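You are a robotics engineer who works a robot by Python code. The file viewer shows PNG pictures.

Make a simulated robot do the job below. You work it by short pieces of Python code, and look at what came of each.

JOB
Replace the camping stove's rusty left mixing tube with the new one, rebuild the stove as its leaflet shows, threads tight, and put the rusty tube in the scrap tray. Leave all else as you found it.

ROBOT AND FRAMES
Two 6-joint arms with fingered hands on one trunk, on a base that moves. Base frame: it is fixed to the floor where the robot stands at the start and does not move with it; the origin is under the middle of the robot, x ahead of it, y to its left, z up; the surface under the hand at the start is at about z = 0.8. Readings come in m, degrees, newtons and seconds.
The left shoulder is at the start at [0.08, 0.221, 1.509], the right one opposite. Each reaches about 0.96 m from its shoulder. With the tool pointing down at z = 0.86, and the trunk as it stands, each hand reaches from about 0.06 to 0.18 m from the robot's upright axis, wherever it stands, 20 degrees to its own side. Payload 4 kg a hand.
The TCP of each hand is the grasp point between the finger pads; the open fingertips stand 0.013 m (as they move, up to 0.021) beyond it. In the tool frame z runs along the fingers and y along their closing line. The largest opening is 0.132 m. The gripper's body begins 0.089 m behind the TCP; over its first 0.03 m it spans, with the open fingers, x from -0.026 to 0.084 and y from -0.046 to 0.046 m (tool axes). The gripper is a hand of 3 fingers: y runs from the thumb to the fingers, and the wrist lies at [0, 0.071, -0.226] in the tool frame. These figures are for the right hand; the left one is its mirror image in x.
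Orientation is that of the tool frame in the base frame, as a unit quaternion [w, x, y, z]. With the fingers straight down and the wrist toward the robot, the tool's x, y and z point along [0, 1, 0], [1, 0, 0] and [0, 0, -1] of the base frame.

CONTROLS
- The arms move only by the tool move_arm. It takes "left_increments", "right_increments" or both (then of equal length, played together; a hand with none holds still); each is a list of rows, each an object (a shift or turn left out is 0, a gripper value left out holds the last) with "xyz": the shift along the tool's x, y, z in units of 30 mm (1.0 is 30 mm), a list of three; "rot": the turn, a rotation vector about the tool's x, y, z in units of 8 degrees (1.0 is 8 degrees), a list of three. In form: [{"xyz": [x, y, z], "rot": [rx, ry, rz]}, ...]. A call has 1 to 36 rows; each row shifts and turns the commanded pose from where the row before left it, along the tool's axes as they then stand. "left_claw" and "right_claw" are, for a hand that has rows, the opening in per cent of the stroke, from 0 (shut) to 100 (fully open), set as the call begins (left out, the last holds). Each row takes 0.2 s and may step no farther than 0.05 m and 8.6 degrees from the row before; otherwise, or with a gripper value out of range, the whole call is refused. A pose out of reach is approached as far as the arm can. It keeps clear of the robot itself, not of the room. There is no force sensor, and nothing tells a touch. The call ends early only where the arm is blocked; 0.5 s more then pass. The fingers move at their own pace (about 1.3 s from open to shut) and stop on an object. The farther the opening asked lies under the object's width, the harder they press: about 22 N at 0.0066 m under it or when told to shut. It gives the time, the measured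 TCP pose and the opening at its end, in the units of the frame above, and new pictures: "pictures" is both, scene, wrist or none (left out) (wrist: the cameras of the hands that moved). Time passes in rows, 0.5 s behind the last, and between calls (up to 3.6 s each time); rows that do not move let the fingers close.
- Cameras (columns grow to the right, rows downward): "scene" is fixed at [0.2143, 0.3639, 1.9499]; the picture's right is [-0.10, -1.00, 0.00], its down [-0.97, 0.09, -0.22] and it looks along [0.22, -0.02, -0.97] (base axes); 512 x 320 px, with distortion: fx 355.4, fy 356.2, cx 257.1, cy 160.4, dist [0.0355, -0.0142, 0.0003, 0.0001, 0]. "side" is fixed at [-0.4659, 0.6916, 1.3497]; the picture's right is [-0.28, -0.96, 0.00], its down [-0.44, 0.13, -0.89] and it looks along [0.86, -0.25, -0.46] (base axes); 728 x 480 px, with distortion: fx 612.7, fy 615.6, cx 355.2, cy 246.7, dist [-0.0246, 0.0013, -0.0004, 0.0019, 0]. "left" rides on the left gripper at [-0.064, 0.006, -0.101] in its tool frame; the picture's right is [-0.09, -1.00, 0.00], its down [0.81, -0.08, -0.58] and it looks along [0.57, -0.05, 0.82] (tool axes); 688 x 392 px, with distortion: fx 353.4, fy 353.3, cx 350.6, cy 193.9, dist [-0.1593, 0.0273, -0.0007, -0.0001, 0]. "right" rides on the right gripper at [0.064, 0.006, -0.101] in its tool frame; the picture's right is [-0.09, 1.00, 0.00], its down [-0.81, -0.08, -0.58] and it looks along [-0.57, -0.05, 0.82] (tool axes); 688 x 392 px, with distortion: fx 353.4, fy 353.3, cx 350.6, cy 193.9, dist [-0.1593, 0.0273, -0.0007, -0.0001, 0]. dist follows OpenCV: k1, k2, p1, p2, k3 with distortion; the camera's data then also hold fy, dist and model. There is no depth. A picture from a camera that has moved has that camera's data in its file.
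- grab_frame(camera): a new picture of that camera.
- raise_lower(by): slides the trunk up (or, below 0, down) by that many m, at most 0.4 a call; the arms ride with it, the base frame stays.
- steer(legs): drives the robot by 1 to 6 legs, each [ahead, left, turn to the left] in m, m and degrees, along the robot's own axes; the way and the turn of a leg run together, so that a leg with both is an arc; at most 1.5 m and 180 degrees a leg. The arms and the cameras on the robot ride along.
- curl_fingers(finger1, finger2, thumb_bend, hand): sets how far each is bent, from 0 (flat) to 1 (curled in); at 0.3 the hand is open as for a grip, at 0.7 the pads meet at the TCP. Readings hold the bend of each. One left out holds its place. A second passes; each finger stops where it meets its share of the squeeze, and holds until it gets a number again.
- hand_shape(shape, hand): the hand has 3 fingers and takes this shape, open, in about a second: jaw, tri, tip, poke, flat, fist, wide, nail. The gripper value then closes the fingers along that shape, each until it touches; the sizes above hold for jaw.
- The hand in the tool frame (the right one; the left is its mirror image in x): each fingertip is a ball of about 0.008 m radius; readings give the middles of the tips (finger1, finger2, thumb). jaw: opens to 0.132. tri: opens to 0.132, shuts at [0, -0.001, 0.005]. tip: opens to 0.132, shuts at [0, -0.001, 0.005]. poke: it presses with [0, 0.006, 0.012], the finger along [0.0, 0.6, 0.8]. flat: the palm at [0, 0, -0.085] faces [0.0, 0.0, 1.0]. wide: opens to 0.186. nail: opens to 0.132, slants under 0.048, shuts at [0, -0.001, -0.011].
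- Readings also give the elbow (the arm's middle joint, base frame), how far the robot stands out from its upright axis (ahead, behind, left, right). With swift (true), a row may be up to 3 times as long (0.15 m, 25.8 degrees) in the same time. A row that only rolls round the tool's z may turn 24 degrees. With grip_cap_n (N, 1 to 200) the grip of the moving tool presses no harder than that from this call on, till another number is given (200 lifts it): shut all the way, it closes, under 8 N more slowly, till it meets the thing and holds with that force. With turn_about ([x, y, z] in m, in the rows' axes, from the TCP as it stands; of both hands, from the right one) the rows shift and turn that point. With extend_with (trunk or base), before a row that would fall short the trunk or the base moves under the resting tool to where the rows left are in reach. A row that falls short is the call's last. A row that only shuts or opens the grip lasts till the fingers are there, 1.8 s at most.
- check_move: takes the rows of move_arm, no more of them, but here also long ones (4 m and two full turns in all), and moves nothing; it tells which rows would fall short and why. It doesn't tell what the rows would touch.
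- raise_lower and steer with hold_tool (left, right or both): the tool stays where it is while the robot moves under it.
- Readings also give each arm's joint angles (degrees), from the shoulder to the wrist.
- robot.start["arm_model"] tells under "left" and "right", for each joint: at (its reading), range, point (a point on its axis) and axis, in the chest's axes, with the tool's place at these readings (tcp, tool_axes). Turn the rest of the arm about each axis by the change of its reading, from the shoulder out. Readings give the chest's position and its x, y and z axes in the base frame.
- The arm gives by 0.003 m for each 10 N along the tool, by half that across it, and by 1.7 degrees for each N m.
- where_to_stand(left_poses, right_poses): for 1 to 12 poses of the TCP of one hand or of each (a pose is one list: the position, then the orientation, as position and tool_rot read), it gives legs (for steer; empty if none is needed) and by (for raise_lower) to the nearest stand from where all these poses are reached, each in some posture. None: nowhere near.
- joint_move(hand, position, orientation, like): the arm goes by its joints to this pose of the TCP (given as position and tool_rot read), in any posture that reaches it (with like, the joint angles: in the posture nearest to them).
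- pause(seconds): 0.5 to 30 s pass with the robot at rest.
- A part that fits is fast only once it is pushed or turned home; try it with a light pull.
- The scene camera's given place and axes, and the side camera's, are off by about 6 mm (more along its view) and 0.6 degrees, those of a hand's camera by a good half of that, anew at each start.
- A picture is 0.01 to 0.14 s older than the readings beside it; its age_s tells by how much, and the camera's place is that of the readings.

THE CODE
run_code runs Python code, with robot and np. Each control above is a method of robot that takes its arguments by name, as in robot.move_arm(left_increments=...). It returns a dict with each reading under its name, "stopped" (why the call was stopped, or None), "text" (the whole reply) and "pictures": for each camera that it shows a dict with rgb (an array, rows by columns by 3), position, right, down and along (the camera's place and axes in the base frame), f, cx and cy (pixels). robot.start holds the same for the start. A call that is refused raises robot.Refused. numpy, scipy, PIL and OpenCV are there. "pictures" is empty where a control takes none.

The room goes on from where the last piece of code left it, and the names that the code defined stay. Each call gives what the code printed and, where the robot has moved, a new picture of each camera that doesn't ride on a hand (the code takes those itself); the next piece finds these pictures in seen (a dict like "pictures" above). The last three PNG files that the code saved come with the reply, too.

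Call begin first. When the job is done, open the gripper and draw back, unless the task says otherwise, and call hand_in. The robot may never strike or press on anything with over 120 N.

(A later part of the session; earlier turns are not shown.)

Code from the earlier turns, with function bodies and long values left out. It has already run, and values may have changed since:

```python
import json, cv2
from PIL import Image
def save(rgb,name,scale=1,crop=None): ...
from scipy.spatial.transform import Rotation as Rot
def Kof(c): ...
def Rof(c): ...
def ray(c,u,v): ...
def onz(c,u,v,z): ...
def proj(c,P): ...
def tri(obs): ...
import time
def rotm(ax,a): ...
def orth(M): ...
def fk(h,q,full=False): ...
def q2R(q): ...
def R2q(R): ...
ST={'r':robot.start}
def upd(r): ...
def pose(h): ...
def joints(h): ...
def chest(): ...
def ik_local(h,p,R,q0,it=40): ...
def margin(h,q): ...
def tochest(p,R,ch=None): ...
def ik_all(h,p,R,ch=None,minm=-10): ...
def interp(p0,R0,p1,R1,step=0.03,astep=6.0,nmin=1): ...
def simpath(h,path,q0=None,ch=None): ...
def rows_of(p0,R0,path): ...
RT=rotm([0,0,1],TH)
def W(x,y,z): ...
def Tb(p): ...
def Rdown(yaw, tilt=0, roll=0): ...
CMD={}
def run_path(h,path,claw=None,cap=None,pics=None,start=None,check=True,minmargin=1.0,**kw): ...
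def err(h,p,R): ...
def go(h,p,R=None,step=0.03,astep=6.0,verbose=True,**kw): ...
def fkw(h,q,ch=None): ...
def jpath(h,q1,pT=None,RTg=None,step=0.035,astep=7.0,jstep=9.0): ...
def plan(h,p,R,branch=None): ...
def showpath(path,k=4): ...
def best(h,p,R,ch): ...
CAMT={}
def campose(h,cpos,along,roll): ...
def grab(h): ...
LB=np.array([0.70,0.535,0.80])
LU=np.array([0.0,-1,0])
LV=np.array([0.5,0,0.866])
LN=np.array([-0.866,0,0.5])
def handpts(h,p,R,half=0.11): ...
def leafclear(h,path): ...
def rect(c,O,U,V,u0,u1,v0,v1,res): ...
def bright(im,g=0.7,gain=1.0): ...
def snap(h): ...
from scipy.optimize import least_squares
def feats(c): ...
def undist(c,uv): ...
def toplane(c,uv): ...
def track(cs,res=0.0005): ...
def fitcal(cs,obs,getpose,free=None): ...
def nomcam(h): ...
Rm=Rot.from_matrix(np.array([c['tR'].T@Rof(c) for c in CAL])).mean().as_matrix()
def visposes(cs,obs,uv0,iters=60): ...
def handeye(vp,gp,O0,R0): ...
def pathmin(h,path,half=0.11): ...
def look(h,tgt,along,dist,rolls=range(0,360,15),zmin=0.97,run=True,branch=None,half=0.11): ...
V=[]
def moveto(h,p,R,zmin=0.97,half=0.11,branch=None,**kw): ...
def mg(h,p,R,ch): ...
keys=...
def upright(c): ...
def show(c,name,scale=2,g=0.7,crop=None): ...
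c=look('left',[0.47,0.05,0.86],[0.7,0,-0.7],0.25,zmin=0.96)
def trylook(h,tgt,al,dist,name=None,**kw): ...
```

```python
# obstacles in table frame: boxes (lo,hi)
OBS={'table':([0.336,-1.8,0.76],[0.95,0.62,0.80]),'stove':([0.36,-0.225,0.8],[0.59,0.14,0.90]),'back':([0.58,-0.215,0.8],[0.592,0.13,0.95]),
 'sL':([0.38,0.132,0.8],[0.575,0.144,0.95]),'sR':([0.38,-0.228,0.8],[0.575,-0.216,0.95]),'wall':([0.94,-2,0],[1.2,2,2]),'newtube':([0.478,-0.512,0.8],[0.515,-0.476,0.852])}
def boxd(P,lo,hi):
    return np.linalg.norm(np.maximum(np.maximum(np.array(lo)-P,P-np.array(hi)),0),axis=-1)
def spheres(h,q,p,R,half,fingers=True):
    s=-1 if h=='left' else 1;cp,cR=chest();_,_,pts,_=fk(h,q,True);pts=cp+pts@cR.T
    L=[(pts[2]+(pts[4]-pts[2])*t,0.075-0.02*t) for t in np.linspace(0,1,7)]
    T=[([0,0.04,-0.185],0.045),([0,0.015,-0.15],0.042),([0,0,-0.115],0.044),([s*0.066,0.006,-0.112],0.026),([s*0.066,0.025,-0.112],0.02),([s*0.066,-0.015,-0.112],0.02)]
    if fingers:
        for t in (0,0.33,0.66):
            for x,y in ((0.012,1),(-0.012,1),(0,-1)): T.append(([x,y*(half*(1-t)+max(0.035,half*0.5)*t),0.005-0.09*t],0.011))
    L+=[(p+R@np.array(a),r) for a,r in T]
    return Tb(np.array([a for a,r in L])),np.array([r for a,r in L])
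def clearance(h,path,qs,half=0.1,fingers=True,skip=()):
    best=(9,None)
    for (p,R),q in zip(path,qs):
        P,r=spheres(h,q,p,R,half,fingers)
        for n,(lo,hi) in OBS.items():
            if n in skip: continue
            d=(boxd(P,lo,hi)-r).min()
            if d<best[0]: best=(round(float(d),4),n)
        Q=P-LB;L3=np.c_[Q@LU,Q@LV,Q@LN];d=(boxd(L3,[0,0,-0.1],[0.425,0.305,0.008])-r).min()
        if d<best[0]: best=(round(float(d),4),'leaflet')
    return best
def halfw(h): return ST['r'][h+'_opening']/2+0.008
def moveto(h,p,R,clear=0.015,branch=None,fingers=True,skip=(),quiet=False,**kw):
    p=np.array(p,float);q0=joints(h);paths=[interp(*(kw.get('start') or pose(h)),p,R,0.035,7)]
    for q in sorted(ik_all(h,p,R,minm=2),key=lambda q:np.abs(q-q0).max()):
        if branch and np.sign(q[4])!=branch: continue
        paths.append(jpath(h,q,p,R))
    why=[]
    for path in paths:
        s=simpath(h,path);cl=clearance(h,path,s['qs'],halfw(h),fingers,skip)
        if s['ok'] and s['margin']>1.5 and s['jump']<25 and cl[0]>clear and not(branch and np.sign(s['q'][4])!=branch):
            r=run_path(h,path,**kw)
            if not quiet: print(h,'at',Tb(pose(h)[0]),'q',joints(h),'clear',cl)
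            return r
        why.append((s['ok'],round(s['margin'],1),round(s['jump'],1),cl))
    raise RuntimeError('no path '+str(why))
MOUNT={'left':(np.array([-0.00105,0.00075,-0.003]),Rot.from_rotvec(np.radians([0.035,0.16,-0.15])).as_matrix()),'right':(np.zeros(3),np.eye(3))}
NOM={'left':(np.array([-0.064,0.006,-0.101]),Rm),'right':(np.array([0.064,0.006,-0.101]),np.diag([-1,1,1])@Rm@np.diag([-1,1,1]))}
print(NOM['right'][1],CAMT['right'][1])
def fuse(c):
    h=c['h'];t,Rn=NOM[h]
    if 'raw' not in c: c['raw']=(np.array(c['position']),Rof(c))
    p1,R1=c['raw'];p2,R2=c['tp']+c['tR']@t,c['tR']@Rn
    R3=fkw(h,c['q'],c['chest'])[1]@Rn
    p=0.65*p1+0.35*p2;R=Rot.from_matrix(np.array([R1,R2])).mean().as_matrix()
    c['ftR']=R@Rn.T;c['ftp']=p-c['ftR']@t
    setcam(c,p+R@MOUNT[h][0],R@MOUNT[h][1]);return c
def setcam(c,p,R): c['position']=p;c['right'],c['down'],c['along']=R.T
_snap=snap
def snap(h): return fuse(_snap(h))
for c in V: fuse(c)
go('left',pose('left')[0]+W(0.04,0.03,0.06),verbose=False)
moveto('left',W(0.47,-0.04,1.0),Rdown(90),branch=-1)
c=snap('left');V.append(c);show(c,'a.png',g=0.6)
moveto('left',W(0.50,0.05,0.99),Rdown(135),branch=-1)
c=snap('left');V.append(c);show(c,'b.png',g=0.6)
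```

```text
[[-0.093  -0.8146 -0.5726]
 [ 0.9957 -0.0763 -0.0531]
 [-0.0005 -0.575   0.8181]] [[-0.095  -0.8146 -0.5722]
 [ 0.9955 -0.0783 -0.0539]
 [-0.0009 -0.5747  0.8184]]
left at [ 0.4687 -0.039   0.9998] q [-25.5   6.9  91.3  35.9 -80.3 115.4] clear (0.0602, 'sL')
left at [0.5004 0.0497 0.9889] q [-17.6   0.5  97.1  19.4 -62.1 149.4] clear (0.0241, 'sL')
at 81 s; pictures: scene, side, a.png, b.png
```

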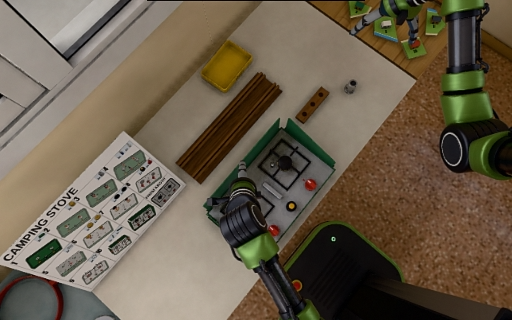

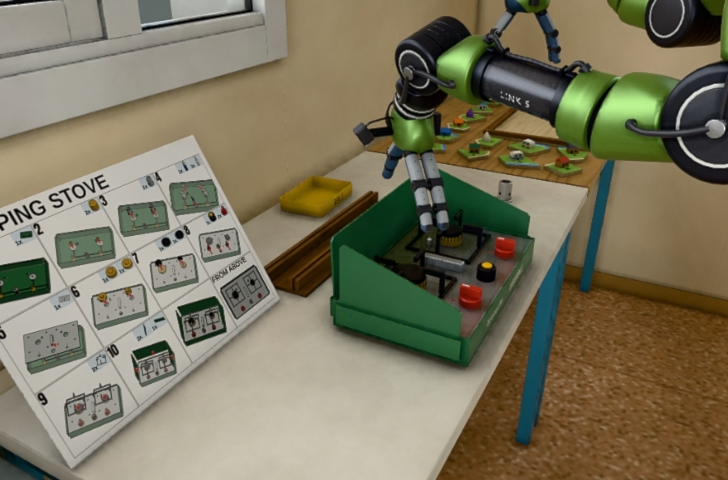

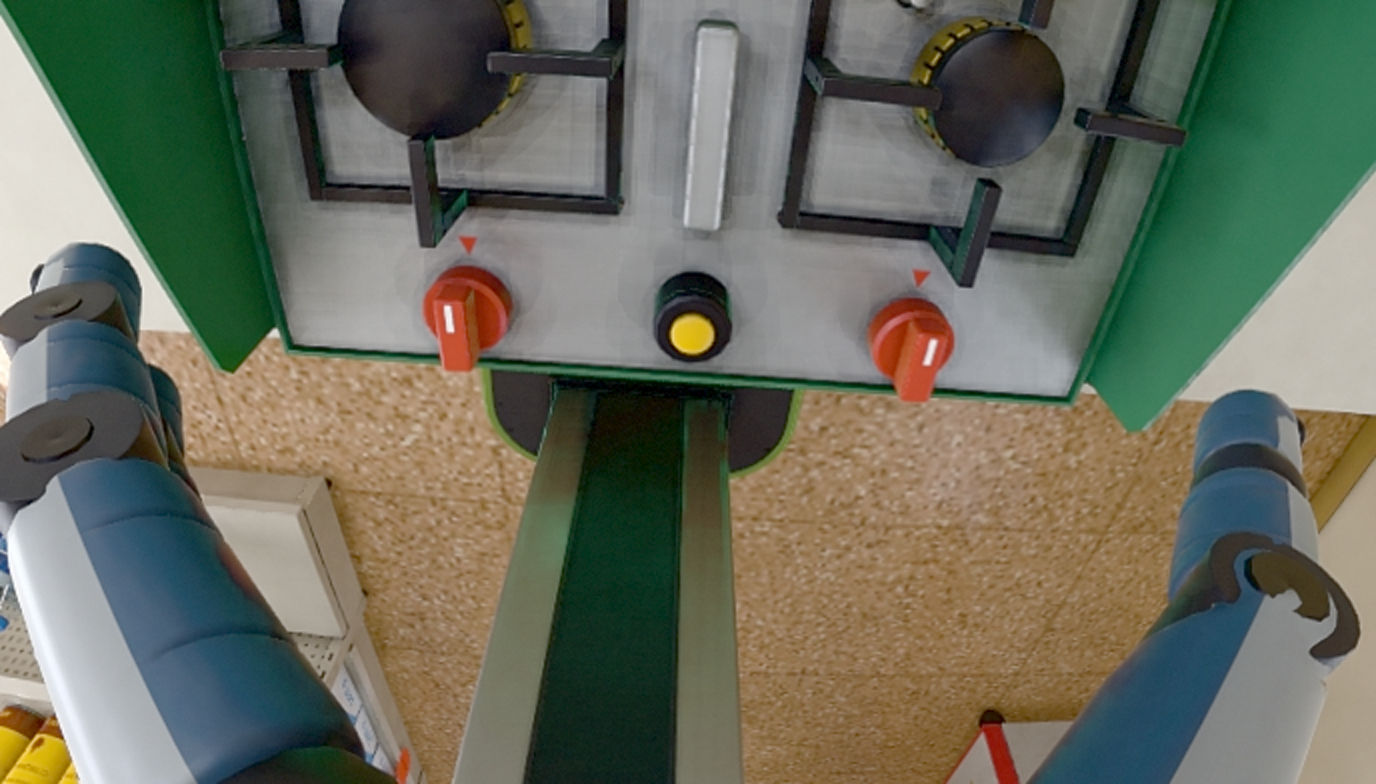

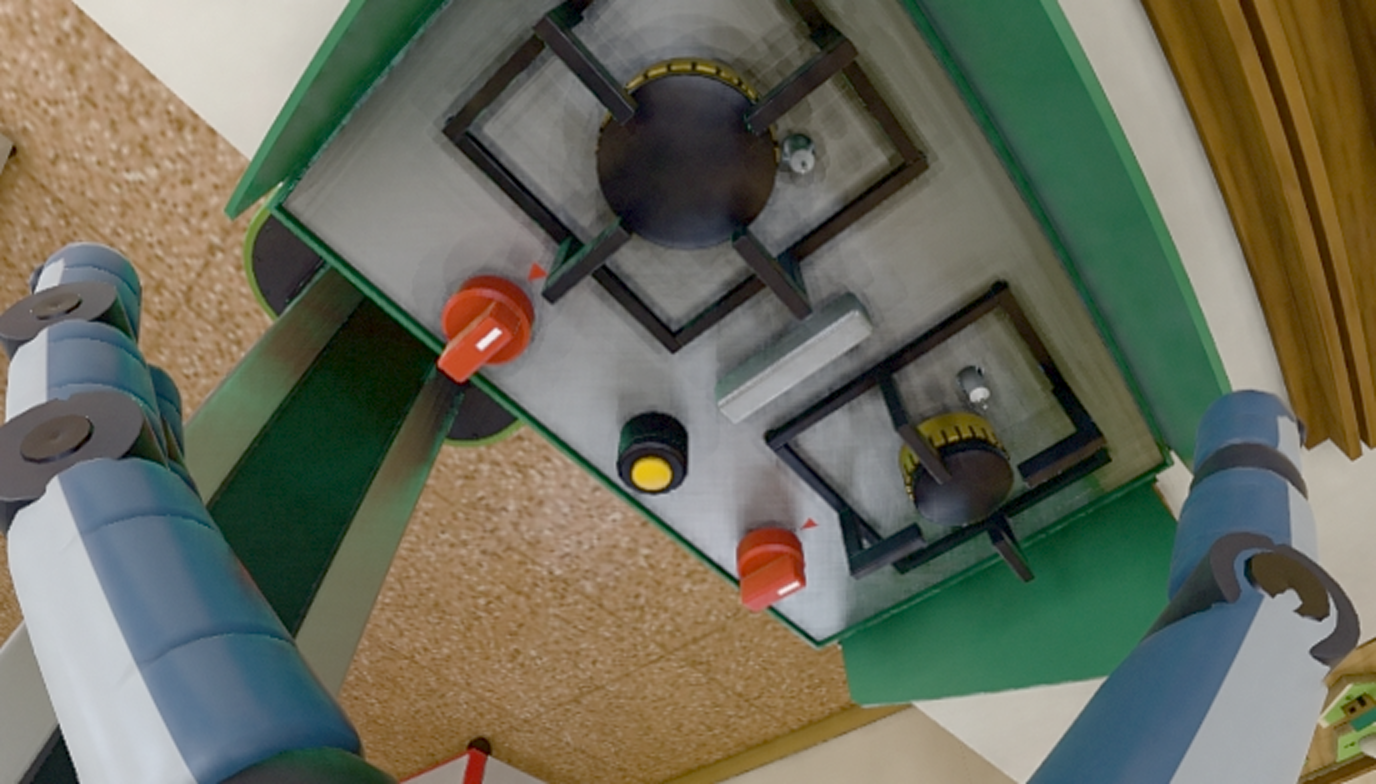

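```python
def px(U,V_,s=2): return ((U+0.5)/s-0.5,(V_+0.5)/s-0.5)
def blob(c,uv,kind,w=14):
    im=np.asarray(c['rgb']).astype(float);u,v=int(round(uv[0])),int(round(uv[1]));u0,v0=max(u-w,0),max(v-w,0)
    P=im[v0:v+w+1,u0:u+w+1];r,g,b=P[...,0],P[...,1],P[...,2]
    sc={'yellow':(r+g)/2-b,'white':np.minimum(g,b),'red':r-(g+b)/2}[kind]
    sc=cv2.resize(sc,None,fx=4,fy=4,interpolation=cv2.INTER_CUBIC);cu,cv_=int((uv[0]-u0+0.5)*4),int((uv[1]-v0+0.5)*4)
    hi=sc[cv_-4:cv_+5,cu-4:cu+5].max();lo=np.percentile(sc,25);m=(sc>(hi+lo)/2).astype(np.uint8)
    n,lab=cv2.connectedComponents(m);ys,xs=np.nonzero(lab==np.bincount(lab[cv_-4:cv_+5,cu-4:cu+5].ravel(),minlength=n)[1:].argmax()+1)
    return (u0+(xs.mean()+0.5)/4-0.5,v0+(ys.mean()+0.5)/4-0.5)
F=[dict(yel=(704,565),wL=(478,556),wR=(932,553),tL=(498,503),tR=(910,500),FL=(312,622),FR=(1097,617),BL=(311,146),BR=(1091,141),capL=(480,321),capR=(929,318),
        aLf=(465,474),aLr=(628,315),aRl=(777,314),aRf=(939,471),hF=(705,463),hB=(703,297),pLfr=(634,465),pRfl=(772,464)),
   dict(yel=(778,569),wR=(881,364),tR=(829,402),FR=(1020,324),BR=(635,189),BL=(9,720),capR=(669,283),aRl=(577,341),aRf=(800,306),aLr=(450,459),hF=(667,520),hB=(512,435),pLfr=(621,616),pRfl=(718,477)),
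   dict(yel=(691,334),wL=(449,317),wR=(930,352),tL=(468,242),tR=(921,276),FL=(286,351),FR=(1073,405),capR=(997,97),aLf=(428,246),aLr=(613,68),aRl=(818,87),aRf=(963,286),hF=(702,228),hB=(716,30),pLfr=(619,213),pRfl=(781,224)),
   dict(yel=(652,473),wL=(489,339),wR=(788,589),tL=(538,272),tR=(809,524),FL=(268,207),FR=(820,648),BR=(1173,463),capL=(686,160),capR=(963,485),aLf=(547,297),aLr=(803,313),hF=(730,413),hB=(866,322),pLfr=(674,351),pRfl=(767,441))]
KIND=dict(yel='yellow',wL='white',wR='white',tL='red',tR='red')
OB=[]
for i,f in enumerate(F):
    for n,U in f.items():
        uv=px(*U);w=1.0
        if n in KIND: uv=blob(V[i],uv,KIND[n],18 if n=='yel' else 10);w=0.25
        OB.append((i,n,uv,w))
def ba(cs,OB,sp=0.0005,sr=0.12,fixed={},dz=False):
    names=sorted({n for _,n,_,_ in OB if n not in fixed});X0=np.array([tri([(cs[i],*uv) for i,m,uv,_ in OB if m==n])[0] for n in names])
    nu=[undist(cs[i],[uv])[0] for i,_,uv,_ in OB];P0=[np.array(c['position']) for c in cs];R0=[Rof(c) for c in cs];k=len(cs)
    def f(x):
        e=x[:6*k].reshape(-1,6);X=dict(zip(names,X0+x[6*k:-1].reshape(-1,3)));X.update({a:RT@np.array(b) for a,b in fixed.items()});r=[]
        Rs=[Rot.from_rotvec(e[i,3:]).as_matrix()@R0[i] for i in range(k)]
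        for (i,n,uv,w),m in zip(OB,nu):
            q=(X[n]-P0[i]-e[i,:3]-R0[i][:,2]*x[-1])@Rs[i];r+=list((q[:2]/q[2]-m)*353/w)
        return np.r_[r,e[:,:3].ravel()/sp,e[:,3:].ravel()/np.radians(sr),x[-1]/(0.004 if dz else 1e-6)]
    s=least_squares(f,np.zeros(6*k+3*len(names)+1),x_scale=0.001,loss='soft_l1',f_scale=2)
    X={n:Tb(p) for n,p in zip(names,X0+s.x[6*k:-1].reshape(-1,3))}
    return X,s.x[:6*k].reshape(-1,6),s.fun[:2*len(OB)].reshape(-1,2),s.x[-1]
X,e,r,dz=ba(V[:4],OB,dz=True)
for n in X: print(n,X[n],np.abs(r[[i for i,o in enumerate(OB) if o[1]==n]]).max().round(1))
print(e[:,:3]*1000,np.degrees(e[:,3:]),dz)
```

```text
BL [0.58   0.1426 0.8493] 0.5
BR [ 0.5851 -0.2218  0.8482] 0.5
FL [0.3597 0.1391 0.851 ] 0.6
FR [ 0.3635 -0.2241  0.8495] 1.0
aLf [0.4348 0.0503 0.8909] 0.3
aLr [ 0.4956 -0.0096  0.8901] 2.7
aRf [ 0.4375 -0.1301  0.8924] 0.7
aRl [ 0.4959 -0.0693  0.8925] 2.5
capL [0.495  0.0512 0.8714] 0.2
capR [ 0.4977 -0.1307  0.8761] 1.0
hB [ 0.5056 -0.0397  0.8652] 1.0
hF [ 0.4379 -0.0413  0.864 ] 1.8
pLfr [ 0.4351 -0.0102  0.8503] 0.6
pRfl [ 0.437  -0.0711  0.8532] 1.5
tL [0.4173 0.0501 0.8482] 0.7
tR [ 0.4198 -0.1317  0.8484] 0.4
wL [0.4004 0.0499 0.8797] 0.4
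wR [ 0.4028 -0.1319  0.8796] 0.5
yel [ 0.3969 -0.0409  0.8714] 0.4
[[ 0.0522  0.2395  0.2933]
 [-0.1374  0.1274 -0.1854]
 [ 0.1208 -0.0666 -0.0659]
 [-0.0359 -0.3063 -0.0333]] [[ 0.0485  0.0378  0.0904]
 [ 0.0726  0.1052  0.1307]
 [-0.0334 -0.0873 -0.0705]
 [-0.0698 -0.0358 -0.1418]] -0.001777789626291495
at 81 s; pictures: none, as the robot has not moved
```

```python
MOUNT['left']=(np.array([-0.00105,0.00075,-0.0048]),MOUNT['left'][1])
for c in V: fuse(c)
TH=np.radians(45.32);RT=rotm([0,0,1],TH)
LB=rotm([0,0,1],np.radians(-0.72))@LB
X,e,r,dz=ba(V[:4],OB)
for n in X: print(n,X[n])
for c,ee in zip(V,e): setcam(c,c['position']+ee[:3],Rot.from_rotvec(ee[3:]).as_matrix()@Rof(c))
SX=dict(X)
OBS.update({'stove':([0.36,-0.23,0.8],[0.585,0.137,0.893]),'back':([0.58,-0.22,0.8],[0.592,0.125,0.95]),'sL':([0.38,0.135,0.8],[0.575,0.143,0.95]),'sR':([0.38,-0.237,0.8],[0.575,-0.229,0.95]),'newtube':([0.472,-0.518,0.8],[0.508,-0.482,0.852])})
def shift(c1,c2,box=(200,20,500,300)):
    x0,y0,x1,y1=box;g=[cv2.cvtColor(np.asarray(c['rgb']),cv2.COLOR_RGB2GRAY)[y0:y1,x0:x1].astype(np.float32) for c in (c1,c2)]
    return np.array(cv2.phaseCorrelate(g[0],g[1],cv2.createHanningWindow(g[0].shape[::-1],cv2.CV_32F))[0])
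def cgo(h,p,R=None,**kw):
    kw.setdefault('verbose',False);return go(h,p,R,start=CMD[h],**kw)
pA,RA=W(0.5,-0.04,1.0),Rdown(90)
cgo('left',pA,RA);c1=snap('left')
print('fused',Tb(c1['ftp']-pA)*1000)
for k in range(3):
    cgo('left',W(0.45,0.3,1.0),Rdown(110));cgo('left',W(0.45,0.3,0.95),Rdown(110));cgo('left',W(0.45,0.3,1.0),Rdown(90));cgo('left',pA,RA);c2=snap('left')
    print('px shift',shift(c1,c2,(200,20,500,200)),'fused',Tb(c2['ftp']-pA)*1000,ST['r']['chest position'])
```

```text
BL [0.5817 0.1353 0.8493]
BR [ 0.5823 -0.2292  0.8482]
FL [0.3614 0.1346 0.851 ]
FR [ 0.3607 -0.2287  0.8495]
aLf [0.4354 0.0448 0.8909]
aLr [ 0.4955 -0.0158  0.8901]
aRf [ 0.4359 -0.1357  0.8924]
aRl [ 0.495  -0.0755  0.8925]
capL [0.4956 0.045  0.8714]
capR [ 0.496  -0.1369  0.8761]
hB [ 0.5051 -0.046   0.8652]
hF [ 0.4373 -0.0468  0.864 ]
pLfr [ 0.435  -0.0157  0.8503]
pRfl [ 0.436  -0.0766  0.8532]
tL [0.4179 0.0448 0.8482]
tR [ 0.4182 -0.1369  0.8483]
wL [0.401  0.0449 0.8797]
wR [ 0.4011 -0.1369  0.8796]
yel [ 0.3964 -0.0459  0.8714]
fused [-0.9834  0.0115 -1.0878]
px shift [-1.1582  1.6677] fused [-0.2622 -0.1133 -1.8158] [0.0034, 0.0005, 1.5828]
px shift [-2.0012  3.3495] fused [ 2.192  -1.3031  0.1645] [0.0045, 0.001, 1.5834]
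px shift [-2.4917  1.689 ] fused [ 3.0687 -1.5529  1.9122] [0.004, 0.0007, 1.5821]
at 109 s; pictures: scene, side
```

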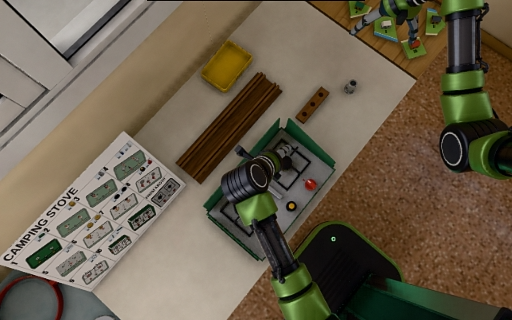

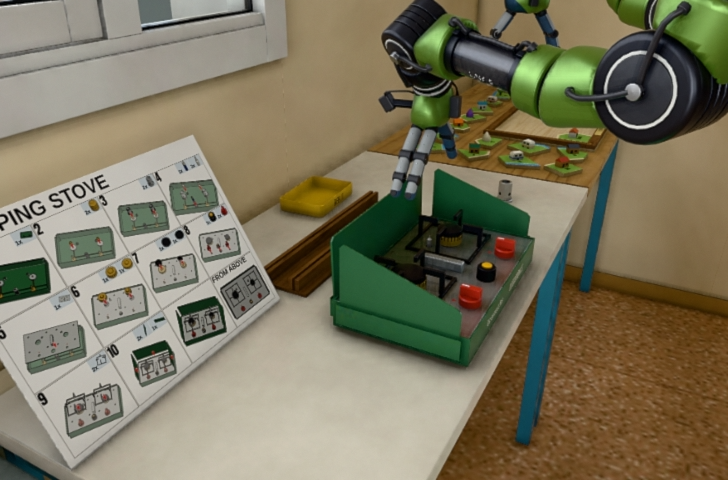

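```python
def ecc(c1,c2,box=(190,0,520,150)):
    x0,y0,x1,y1=box;g=[cv2.cvtColor(np.asarray(c['rgb']),cv2.COLOR_RGB2GRAY)[y0:y1,x0:x1].astype(np.float32) for c in (c1,c2)]
    Wm=np.eye(2,3,dtype=np.float32);_,Wm=cv2.findTransformECC(g[0],g[1],Wm,cv2.MOTION_AFFINE,(3,100,1e-6),None,3)
    ctr=np.array([(x1-x0)/2,(y1-y0)/2,1]);return (Wm@ctr-ctr[:2]).round(2),round(float(np.sqrt(np.linalg.det(Wm[:,:2]))-1)*240,2)
c1=snap('left')
for k in range(4):
    upd(robot.move_arm(left_increments=[{'xyz':[0,0,0]}]));c2=snap('left');print('null',ecc(c1,c2),Tb(c2['ftp']-pA)*1000)
for k in range(3):
    c1=c2;path=interp(pA,RA,W(0.45,0.3,1.0),Rdown(110))+interp(W(0.45,0.3,1.0),Rdown(110),pA,RA)
    run_path('left',path,start=(pA,RA));c2=snap('left');print('one call',ecc(c1,c2),Tb(c2['ftp']-pA)*1000)
    c1=c2;upd(robot.pause(seconds=1.0));c2=snap('left');print(' pause',ecc(c1,c2),Tb(c2['ftp']-pA)*1000)
```

```text
null (array([0.11, 0.16]), 0.05) [ 2.3837 -1.7595  1.2328]
null (array([-0.45,  0.32]), 0.17) [ 2.5522 -2.2298  1.0221]
null (array([-0.31,  0.26]), 0.07) [ 2.4252 -1.8541  1.2002]
null (array([-0.12,  0.18]), 0.22) [ 2.415  -1.9508  1.1207]
one call (array([1.99, 1.53]), 0.06) [ 2.6821 -0.8234  0.203 ]
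 pause (array([-0.39,  0.  ]), -0.64) [ 2.9333 -0.6543  0.5872]
one call (array([ 0.31, -3.  ]), 2.78) [ 0.2108 -1.2181 -0.5947]
 pause (array([ 0.44, -0.65]), 0.19) [-0.519   0.0158 -0.9993]
one call (array([-0.61,  6.35]), -2.46) [ 3.9609 -0.0269 -0.5379]
 pause (array([ 0.16, -0.26]), -0.1) [ 4.033   0.306  -0.8895]
at 130 s; pictures: scene, side
```

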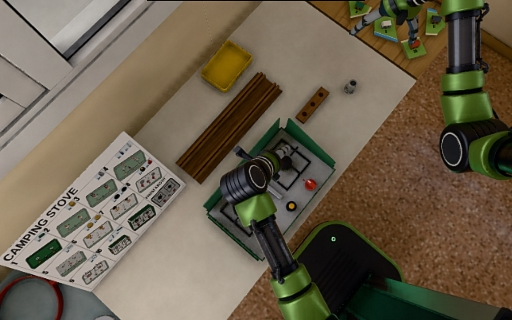

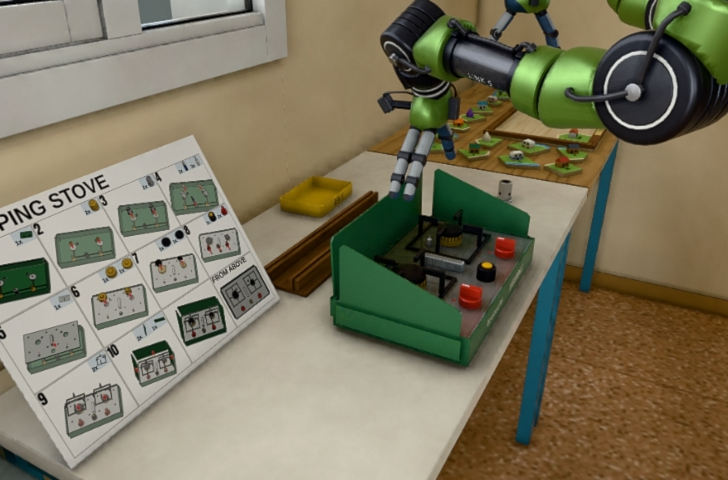

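```python
def rel(h,d,n=1,rot=None,claw=None,cap=None,hold=0,**kw):
    # shift d (table frame, m) in n rows, from wherever the command stands
    p0,R0=pose(h)
    if CMD.get(h) is not None and np.degrees(Rot.from_matrix(CMD[h][1].T@R0).magnitude())<1.0: R0=CMD[h][1]
    R1=R0 if rot is None else Rot.from_rotvec(W(*np.radians(rot))).as_matrix()@R0
    path=interp(p0,R0,p0+W(*d),R1,1,1000,nmin=n);path+=[path[-1]]*hold
    return run_path(h,path,start=(p0,R0),claw=claw,cap=cap,check=False,**kw)
c1=snap('left')
for d,n in (((0.001,0,0),1),((0.001,0,0),1),((-0.001,0,0),1),((-0.001,0,0),1),((0,0.001,0),1),((0,-0.001,0),1),((-0.003,0,0),1),((0.003,0,0),1),((0,0,-0.03),6),((0,0,0.03),6),((0,0,-0.03),6),((0,0,0.03),6)):
    rel('left',d,n);c2=snap('left');print(d,ecc(c1,c2) if d[2]==0 else '',(Tb(c2['ftp']-c1['ftp'])*1000).round(1),joints('left'));c1=c2
```

```text
(0.001, 0, 0) (array([-0.15,  0.02]), 0.03) [ 0.  -0.1 -0. ] [-23.   11.5  85.4  36.4 -80.  113. ]
(0.001, 0, 0) (array([ 0.05, -0.01]), 0.0) [0.1 0.  0.1] [-23.   11.5  85.4  36.4 -80.  113. ]
(-0.001, 0, 0) (array([-1.01,  0.35]), -0.04) [-0.3  0.1 -0.3] [-23.1  11.5  85.3  36.4 -79.9 113. ]
(-0.001, 0, 0) (array([-0.3 , -1.76]), 0.74) [-1.  -0.6 -0.1] [-23.2  11.3  85.7  36.4 -79.9 113.1]
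(0, 0.001, 0) (array([ 0.62, -0.69]), 0.21) [-0.1  0.2 -0.1] [-23.1  11.3  85.7  36.4 -80.  113.1]
(0, -0.001, 0) (array([0.55, 0.14]), 0.52) [-0.6 -0.4 -0.3] [-23.1  11.2  85.6  36.4 -79.9 113. ]
(-0.003, 0, 0) (array([-0.15, -4.96]), 1.77) [-3.   0.1  1.3] [-23.4  10.8  86.3  36.3 -79.9 113.3]
(0.003, 0, 0) (array([0.44, 3.48]), -1.86) [3.  1.6 0.3] [-23.1  11.2  85.8  36.4 -80.  113.1]
(0, 0, -0.03)  [  0.3  -2.3 -31. ] [-23.2  11.4  80.6  37.  -76.  110.1]
(0, 0, 0.03)  [-1.1  1.5 30.9] [-23.2  11.1  85.9  36.4 -80.  113.2]
(0, 0, -0.03)  [ -0.   -0.5 -30.6] [-23.2  11.2  80.7  37.  -75.9 110.1]
(0, 0, 0.03)  [ 0.3  0.3 30.2] [-23.1  11.1  86.   36.4 -80.  113.1]
at 140 s; pictures: scene, side
```

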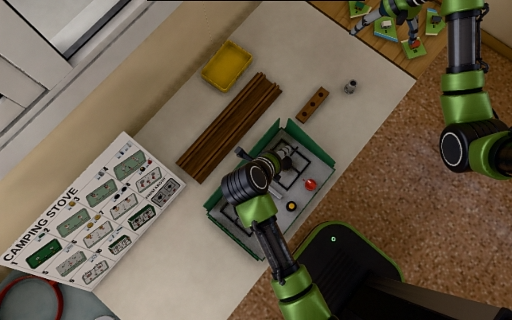

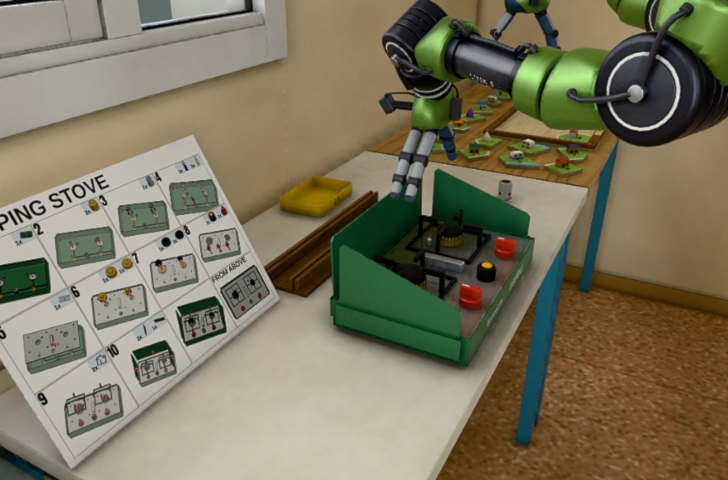

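```python
t0=time.time()
def claw(h,pct,cap=None,hold=1):
    a={h+'_increments':[{'xyz':[0,0,0]}]*hold,h+'_claw':float(pct)}
    if cap is not None: a['grip_cap_n']=cap
    r=upd(robot.move_arm(**a));return r
TIP={}
for sh in ('tri','tip','nail','jaw'):
    upd(robot.hand_shape(shape=sh,hand='left'))
    for pct in (60,40,20,5):
        r=claw('left',pct);print(sh,pct,r['left_opening'],r['left_bend'],r['left_fingertips'])
        if pct==20: TIP[sh]=snap('left')
save(bright(np.vstack([np.hstack([TIP['jaw']['rgb'],TIP['tri']['rgb']]),np.hstack([TIP['tip']['rgb'],TIP['nail']['rgb']])])),'a.png')
print(time.time()-t0)
```

```text
tri 60 0.0792 [0.46, 0.46, 0.46] [[-0.0116, 0.0476, 0.0043], [0.0127, 0.0473, 0.0041], [-0.0005, -0.048, 0.0033]]
tri 40 0.0521 [0.54, 0.54, 0.54] [[-0.0122, 0.0341, 0.0046], [0.0116, 0.0336, 0.0053], [-0.0007, -0.0344, 0.0043]]
tri 20 0.0257 [0.64, 0.64, 0.63] [[-0.0123, 0.0185, 0.0052], [0.0116, 0.0183, 0.0044], [-0.0004, -0.0187, 0.0022]]
tri 5 0.0063 [0.69, 0.69, 0.68] [[-0.0113, 0.0093, 0.0044], [0.0119, 0.0098, 0.0044], [-0.0004, -0.0118, 0.0039]]
tip 60 0.0796 [0.46, 0.46, 0.45] [[-0.0125, 0.0463, 0.0046], [0.0118, 0.0474, 0.0066], [-0.0003, -0.0483, 0.0051]]
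tip 40 0.0528 [0.54, 0.54, 0.54] [[-0.0119, 0.0342, 0.0052], [0.0111, 0.0337, 0.0046], [-0.0008, -0.0344, 0.0041]]
tip 20 0.0256 [0.63, 0.63, 0.63] [[-0.0122, 0.0208, 0.0048], [0.0124, 0.0195, 0.0052], [-0.0003, -0.0186, 0.0026]]
tip 5 0.0063 [0.68, 0.68, 0.68] [[-0.0115, 0.0116, 0.0052], [0.0122, 0.0116, 0.0068], [-0.0009, -0.013, 0.0045]]
nail 60 0.0785 [0.46, 0.46, 0.47] [[-0.0118, 0.0474, 0.0044], [0.0118, 0.048, 0.0053], [-0.0001, -0.0476, 0.0037]]
nail 40 0.0533 [0.59, 0.58, 0.48] [[-0.0124, 0.0308, -0.0067], [0.0117, 0.0306, -0.0061], [-0.0007, -0.0308, -0.0085]]
nail 20 0.0261 [0.68, 0.68, 0.48] [[-0.0128, 0.0216, -0.0112], [0.012, 0.0209, -0.0107], [-0.0005, -0.02, -0.0135]]
nail 5 0.0062 [0.74, 0.74, 0.56] [[-0.0118, 0.01, -0.0122], [0.0118, 0.0097, -0.0121], [0.0001, -0.0117, -0.013]]
jaw 60 0.0785 [0.46, 0.46, 0.46] [[-0.0114, 0.0467, 0.0056], [0.0125, 0.0468, 0.0055], [0.0001, -0.048, 0.0045]]
jaw 40 0.0528 [0.54, 0.54, 0.54] [[-0.0117, 0.0339, 0.0047], [0.0119, 0.0332, 0.0049], [-0.0007, -0.0354, 0.004]]
jaw 20 0.0269 [0.62, 0.63, 0.62] [[-0.0125, 0.0208, 0.0051], [0.0121, 0.0213, 0.0047], [0.0, -0.0219, 0.0039]]
jaw 5 0.0065 [0.7, 0.7, 0.69] [[-0.0126, 0.0078, 0.0038], [0.0124, 0.0085, 0.0039], [0.0001, -0.0085, 0.0021]]
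30.015785694122314
at 165 s; pictures: scene, side, a.png
```

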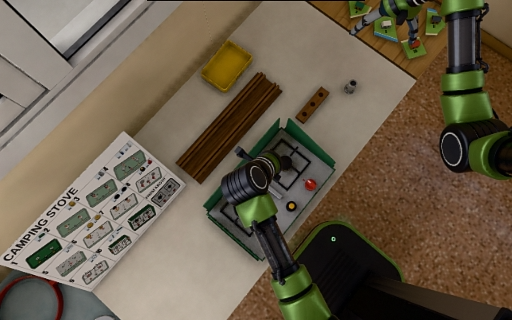

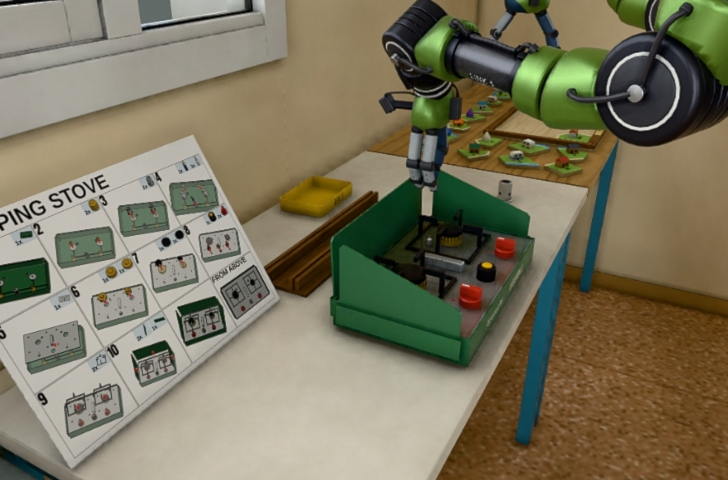

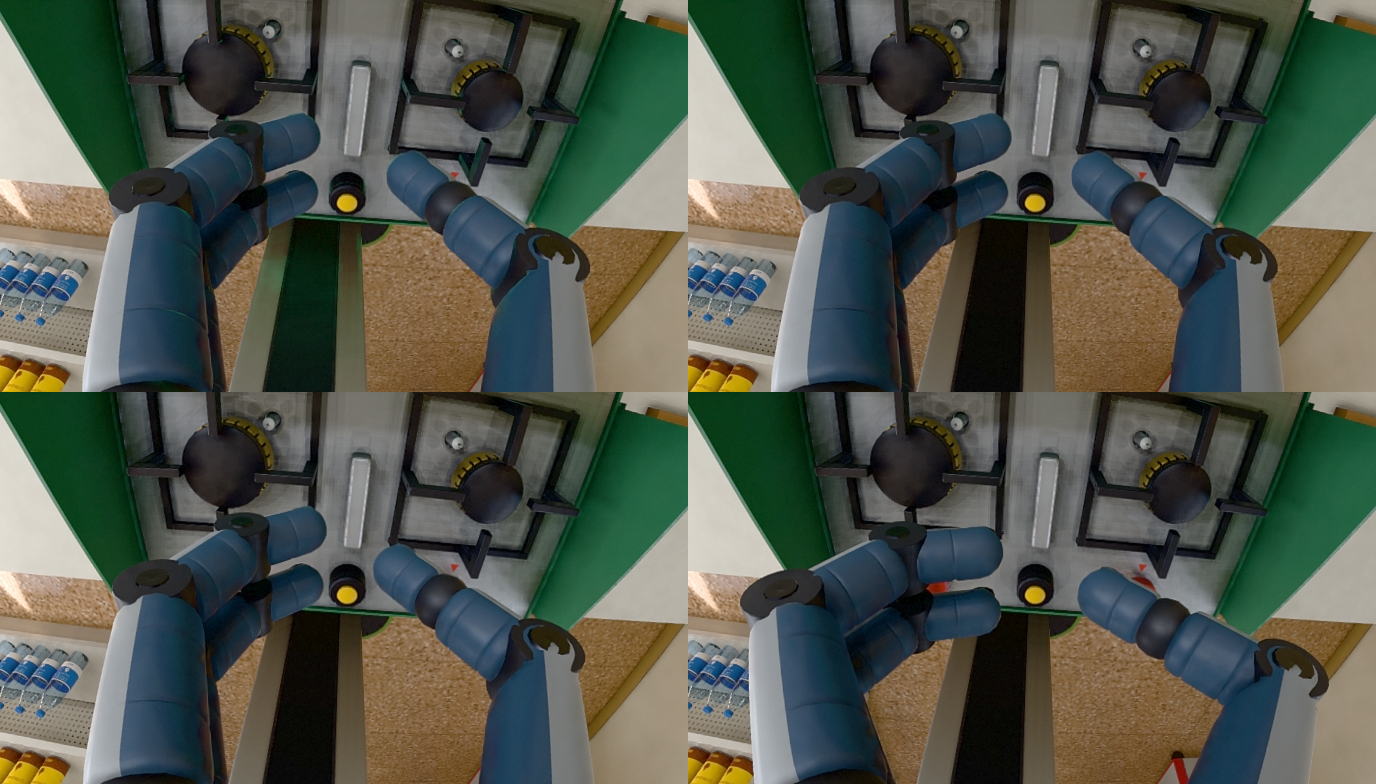

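```python
def circ(cx,cy,z,r,n=48): a=np.linspace(0,2*np.pi,n+1);return np.c_[cx+r*np.cos(a),cy+r*np.sin(a),np.full(n+1,z)]
def poly(P,n=6):
    P=np.array(P,float);return np.vstack([np.linspace(P[i],P[i+1],n) for i in range(len(P)-1)])
def rectp(x0,x1,y0,y1,z): return poly([[x0,y0,z],[x1,y0,z],[x1,y1,z],[x0,y1,z],[x0,y0,z]])
def overlay(c,curves,scale=3,crop=None,g=0.55,col=(0,255,255),dots=True):
    im=cv2.resize(bright(c['rgb'],g),None,fx=scale,fy=scale,interpolation=cv2.INTER_CUBIC)
    for P in curves:
        uv=(proj(c,np.array(P)@RT.T)+0.5)*scale-0.5
        if dots:
            for u,v in uv: cv2.circle(im,(int(u*16),int(v*16)),16,col,-1,cv2.LINE_AA,4)
        else: cv2.polylines(im,[(uv*16).astype(np.int32)],False,col,1,cv2.LINE_AA,4)
    if crop is not None: x0,y0,x1,y1=[int(t*scale) for t in crop];im=im[max(y0,0):y1,max(x0,0):x1]
    return im
def sv(im,name): Image.fromarray(np.ascontiguousarray(im)).save(name)
YC=-0.046;BX=0.4955;YL=YC+0.091;YR=YC-0.091;KX=0.3955;ZP=0.8483
cur=[circ(BX,YR,0.874,0.022),circ(BX,YR,0.8535,0.023),circ(BX,YL,0.874,0.029),circ(KX,YR,ZP+0.002,0.018),circ(KX,YR,0.862,0.018),circ(KX,YC,0.869,0.0155),circ(KX,YC,ZP+0.001,0.0155),
 rectp(BX-0.06,BX+0.06,YR-0.06,YR+0.06,0.853),rectp(BX-0.06,BX-0.026,YR-0.003,YR+0.003,0.891),rectp(BX-0.003,BX+0.003,YR+0.026,YR+0.06,0.891),rectp(BX-0.06,BX-0.026,YR-0.003,YR+0.003,0.881),
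 rectp(0.4365,0.5065,YC-0.0065,YC+0.0065,0.8645),rectp(0.4365,0.5065,YC-0.0065,YC+0.0065,ZP),rectp(KX-0.017,KX+0.017,YR-0.0055,YR+0.0055,0.8795)]
sv(overlay(V[1],cur,5,(225,80,490,335)),'a.png')
sv(overlay(V[0],cur,4,(190,70,540,315)),'b.png')
```

```text
at 165 s; pictures: a.png, b.png
```

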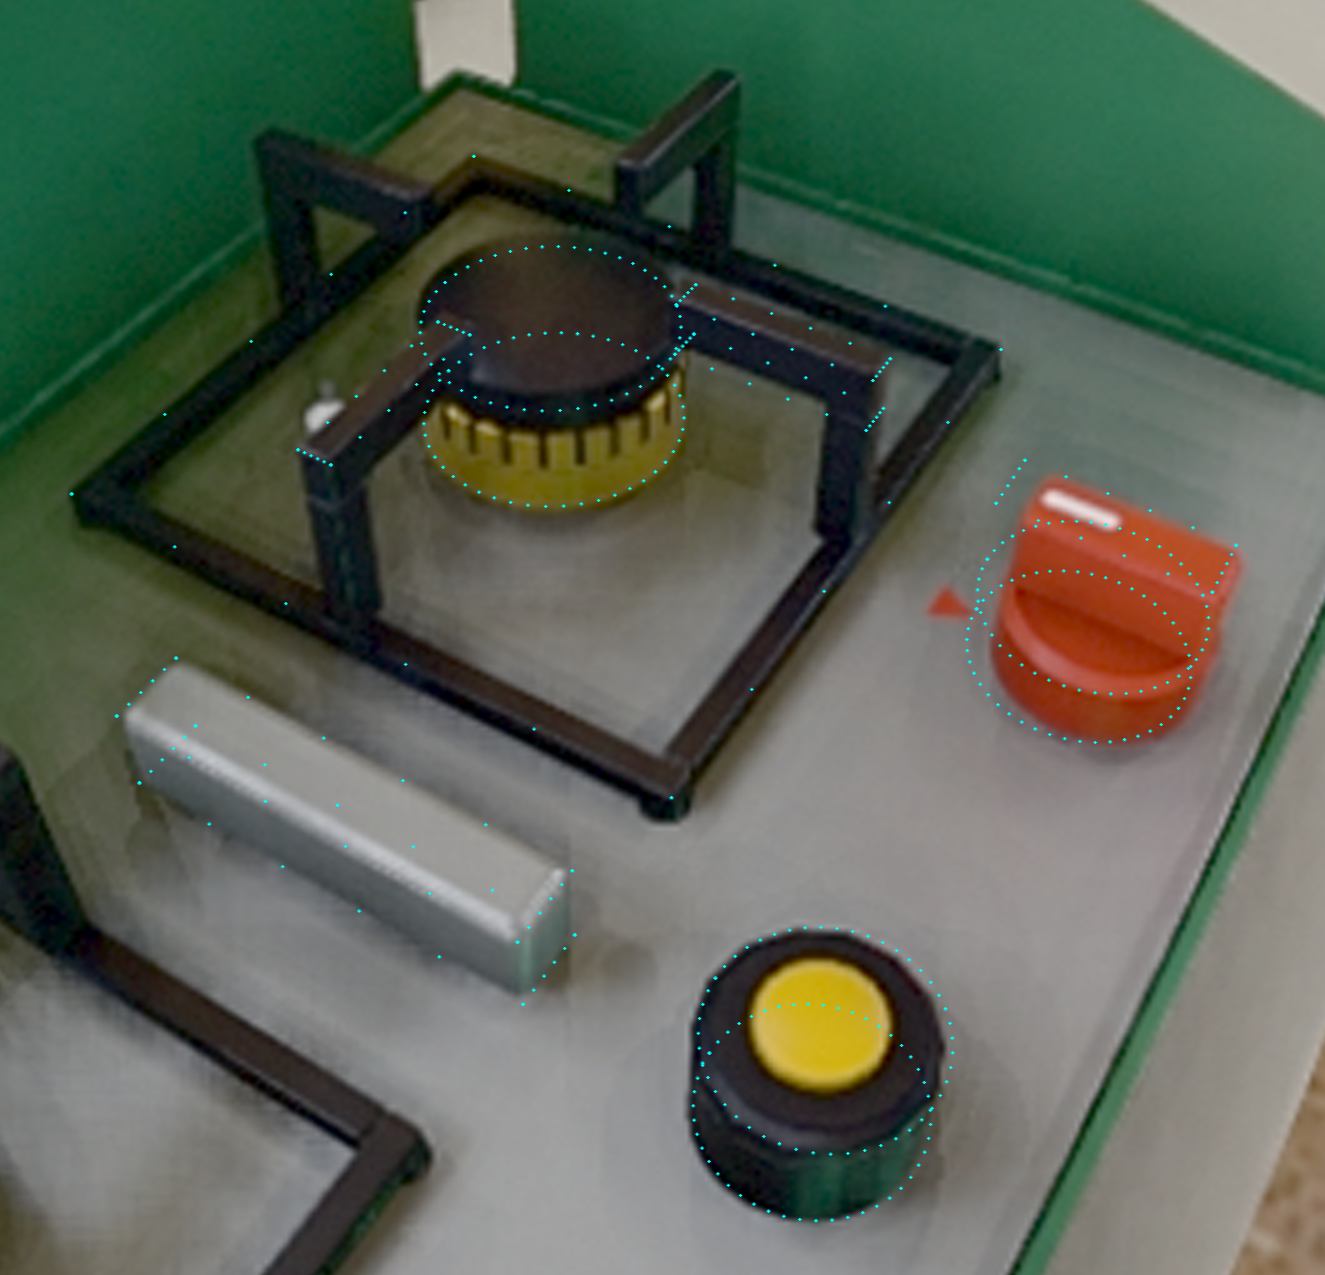

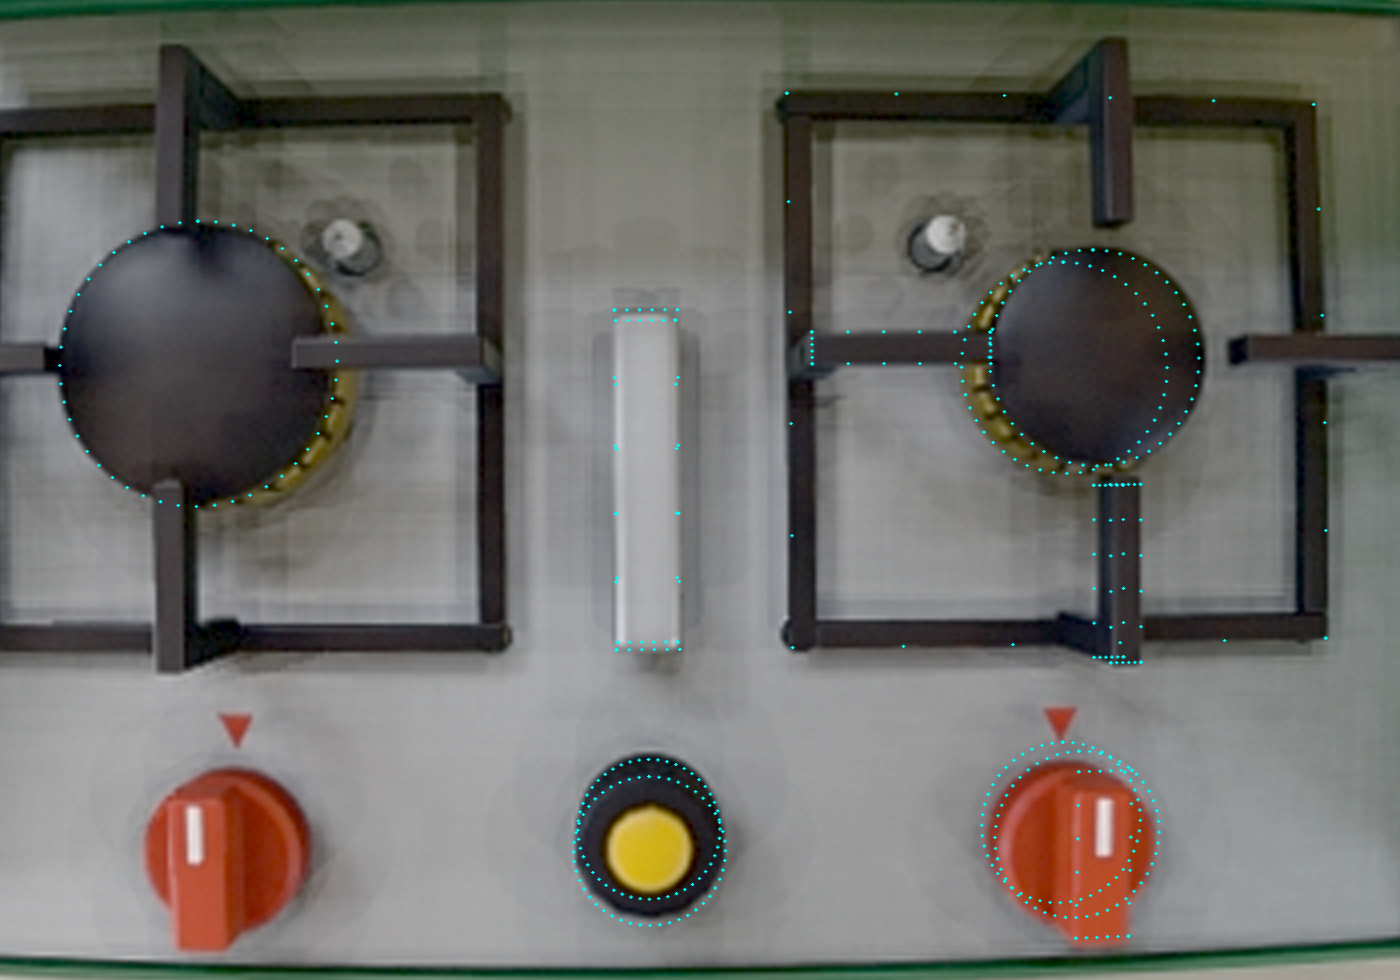

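```python
KX=0.3935;IX=0.3962;HX=0.471
def meas(h):
    c=snap(h);LAST[h]=c;return c['ftp'],c['ftR']
LAST={}
def nudge(h,dp,drv=(0,0,0),n=1,R=None,claw=None,cap=None,hold=0):
    # dp, drv (deg) in table frame
    p0,R0=pose(h);R0=R0 if R is None else R
    path=interp(p0,R0,p0+W(*dp),Rot.from_rotvec(W(*np.radians(drv))).as_matrix()@R0,0.04,7,nmin=n);path+=[path[-1]]*hold
    r=run_path(h,path,start=(p0,R0),check=False,claw=claw,cap=cap);return r
def fine(h,p,R,tol=0.0007,atol=0.35,it=6,zfree=False,gain=0.85,verbose=True):
    for k in range(it+1):
        pm,Rm_=meas(h);e=Tb(p-pm);a=Tb(np.degrees(Rot.from_matrix(R@Rm_.T).as_rotvec()))
        if zfree: e[2]=0
        if (np.abs(e).max()<tol and np.abs(a).max()<atol) or k==it: break
        assert np.linalg.norm(e)<0.012,e
        nudge(h,e*gain,a*gain*(np.abs(a)>0.15),R=Rm_)
    if verbose: print(h,'fine it',k,'at',Tb(pm),'err mm',(-e*1000).round(1),'deg',(-a).round(2),'q',joints(h))
    return LAST[h]
def vert(h,p,R,step=0.005,**kw):
    # straight slow move from the fused pose
    pm,Rm_=meas(h);return run_path(h,interp(pm,Rm_,p,R,step,3),start=(pm,Rm_),**kw)
def state(h):
    r=ST['r'];print(h,'open',r[h+'_opening'],'bend',r[h+'_bend'],'tips',r[h+'_fingertips'],'tcp',Tb(r[h+'_position']))
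claw('left',20)
G={}
G['supL']=(W(BX-0.0425,YL,0.891),Rdown(90))
p,R=G['supL']
moveto('left',p+[0,0,0.04],R,branch=-1,fingers=False)
fine('left',p+[0,0,0.04],R,tol=0.001)
vert('left',p,R)
c=fine('left',p,R);REF={'supL_pre':c}
tips=[Tb(c['ftp']+c['ftR']@np.array(t))[None] for t in ST['r']['left_fingertips']]
sv(overlay(c,[rectp(BX-0.06,BX-0.026,YL-0.003,YL+0.003,0.891),circ(BX,YL,0.874,0.029),circ(KX,YL,0.863,0.0165)]+tips,2),'a.png')
```

```text
left at [0.4549 0.0446 0.9316] q [-14.3   0.3  87.6  39.3 -78.2 100.3] clear (0.0852, 'back')
left fine it 2 at [0.4532 0.0449 0.9308] err mm [ 0.2 -0.1 -0.2] deg [ 0.18 -0.15  0.05] q [-14.5   0.2  87.8  39.1 -78.3 100.7]
left fine it 2 at [0.4529 0.0453 0.8906] err mm [-0.1  0.3 -0.4] deg [-0.15  0.29 -0.03] q [-14.4   1.7  79.2  40.6 -73.1  96.1]
at 171 s; pictures: scene, side, a.png
```

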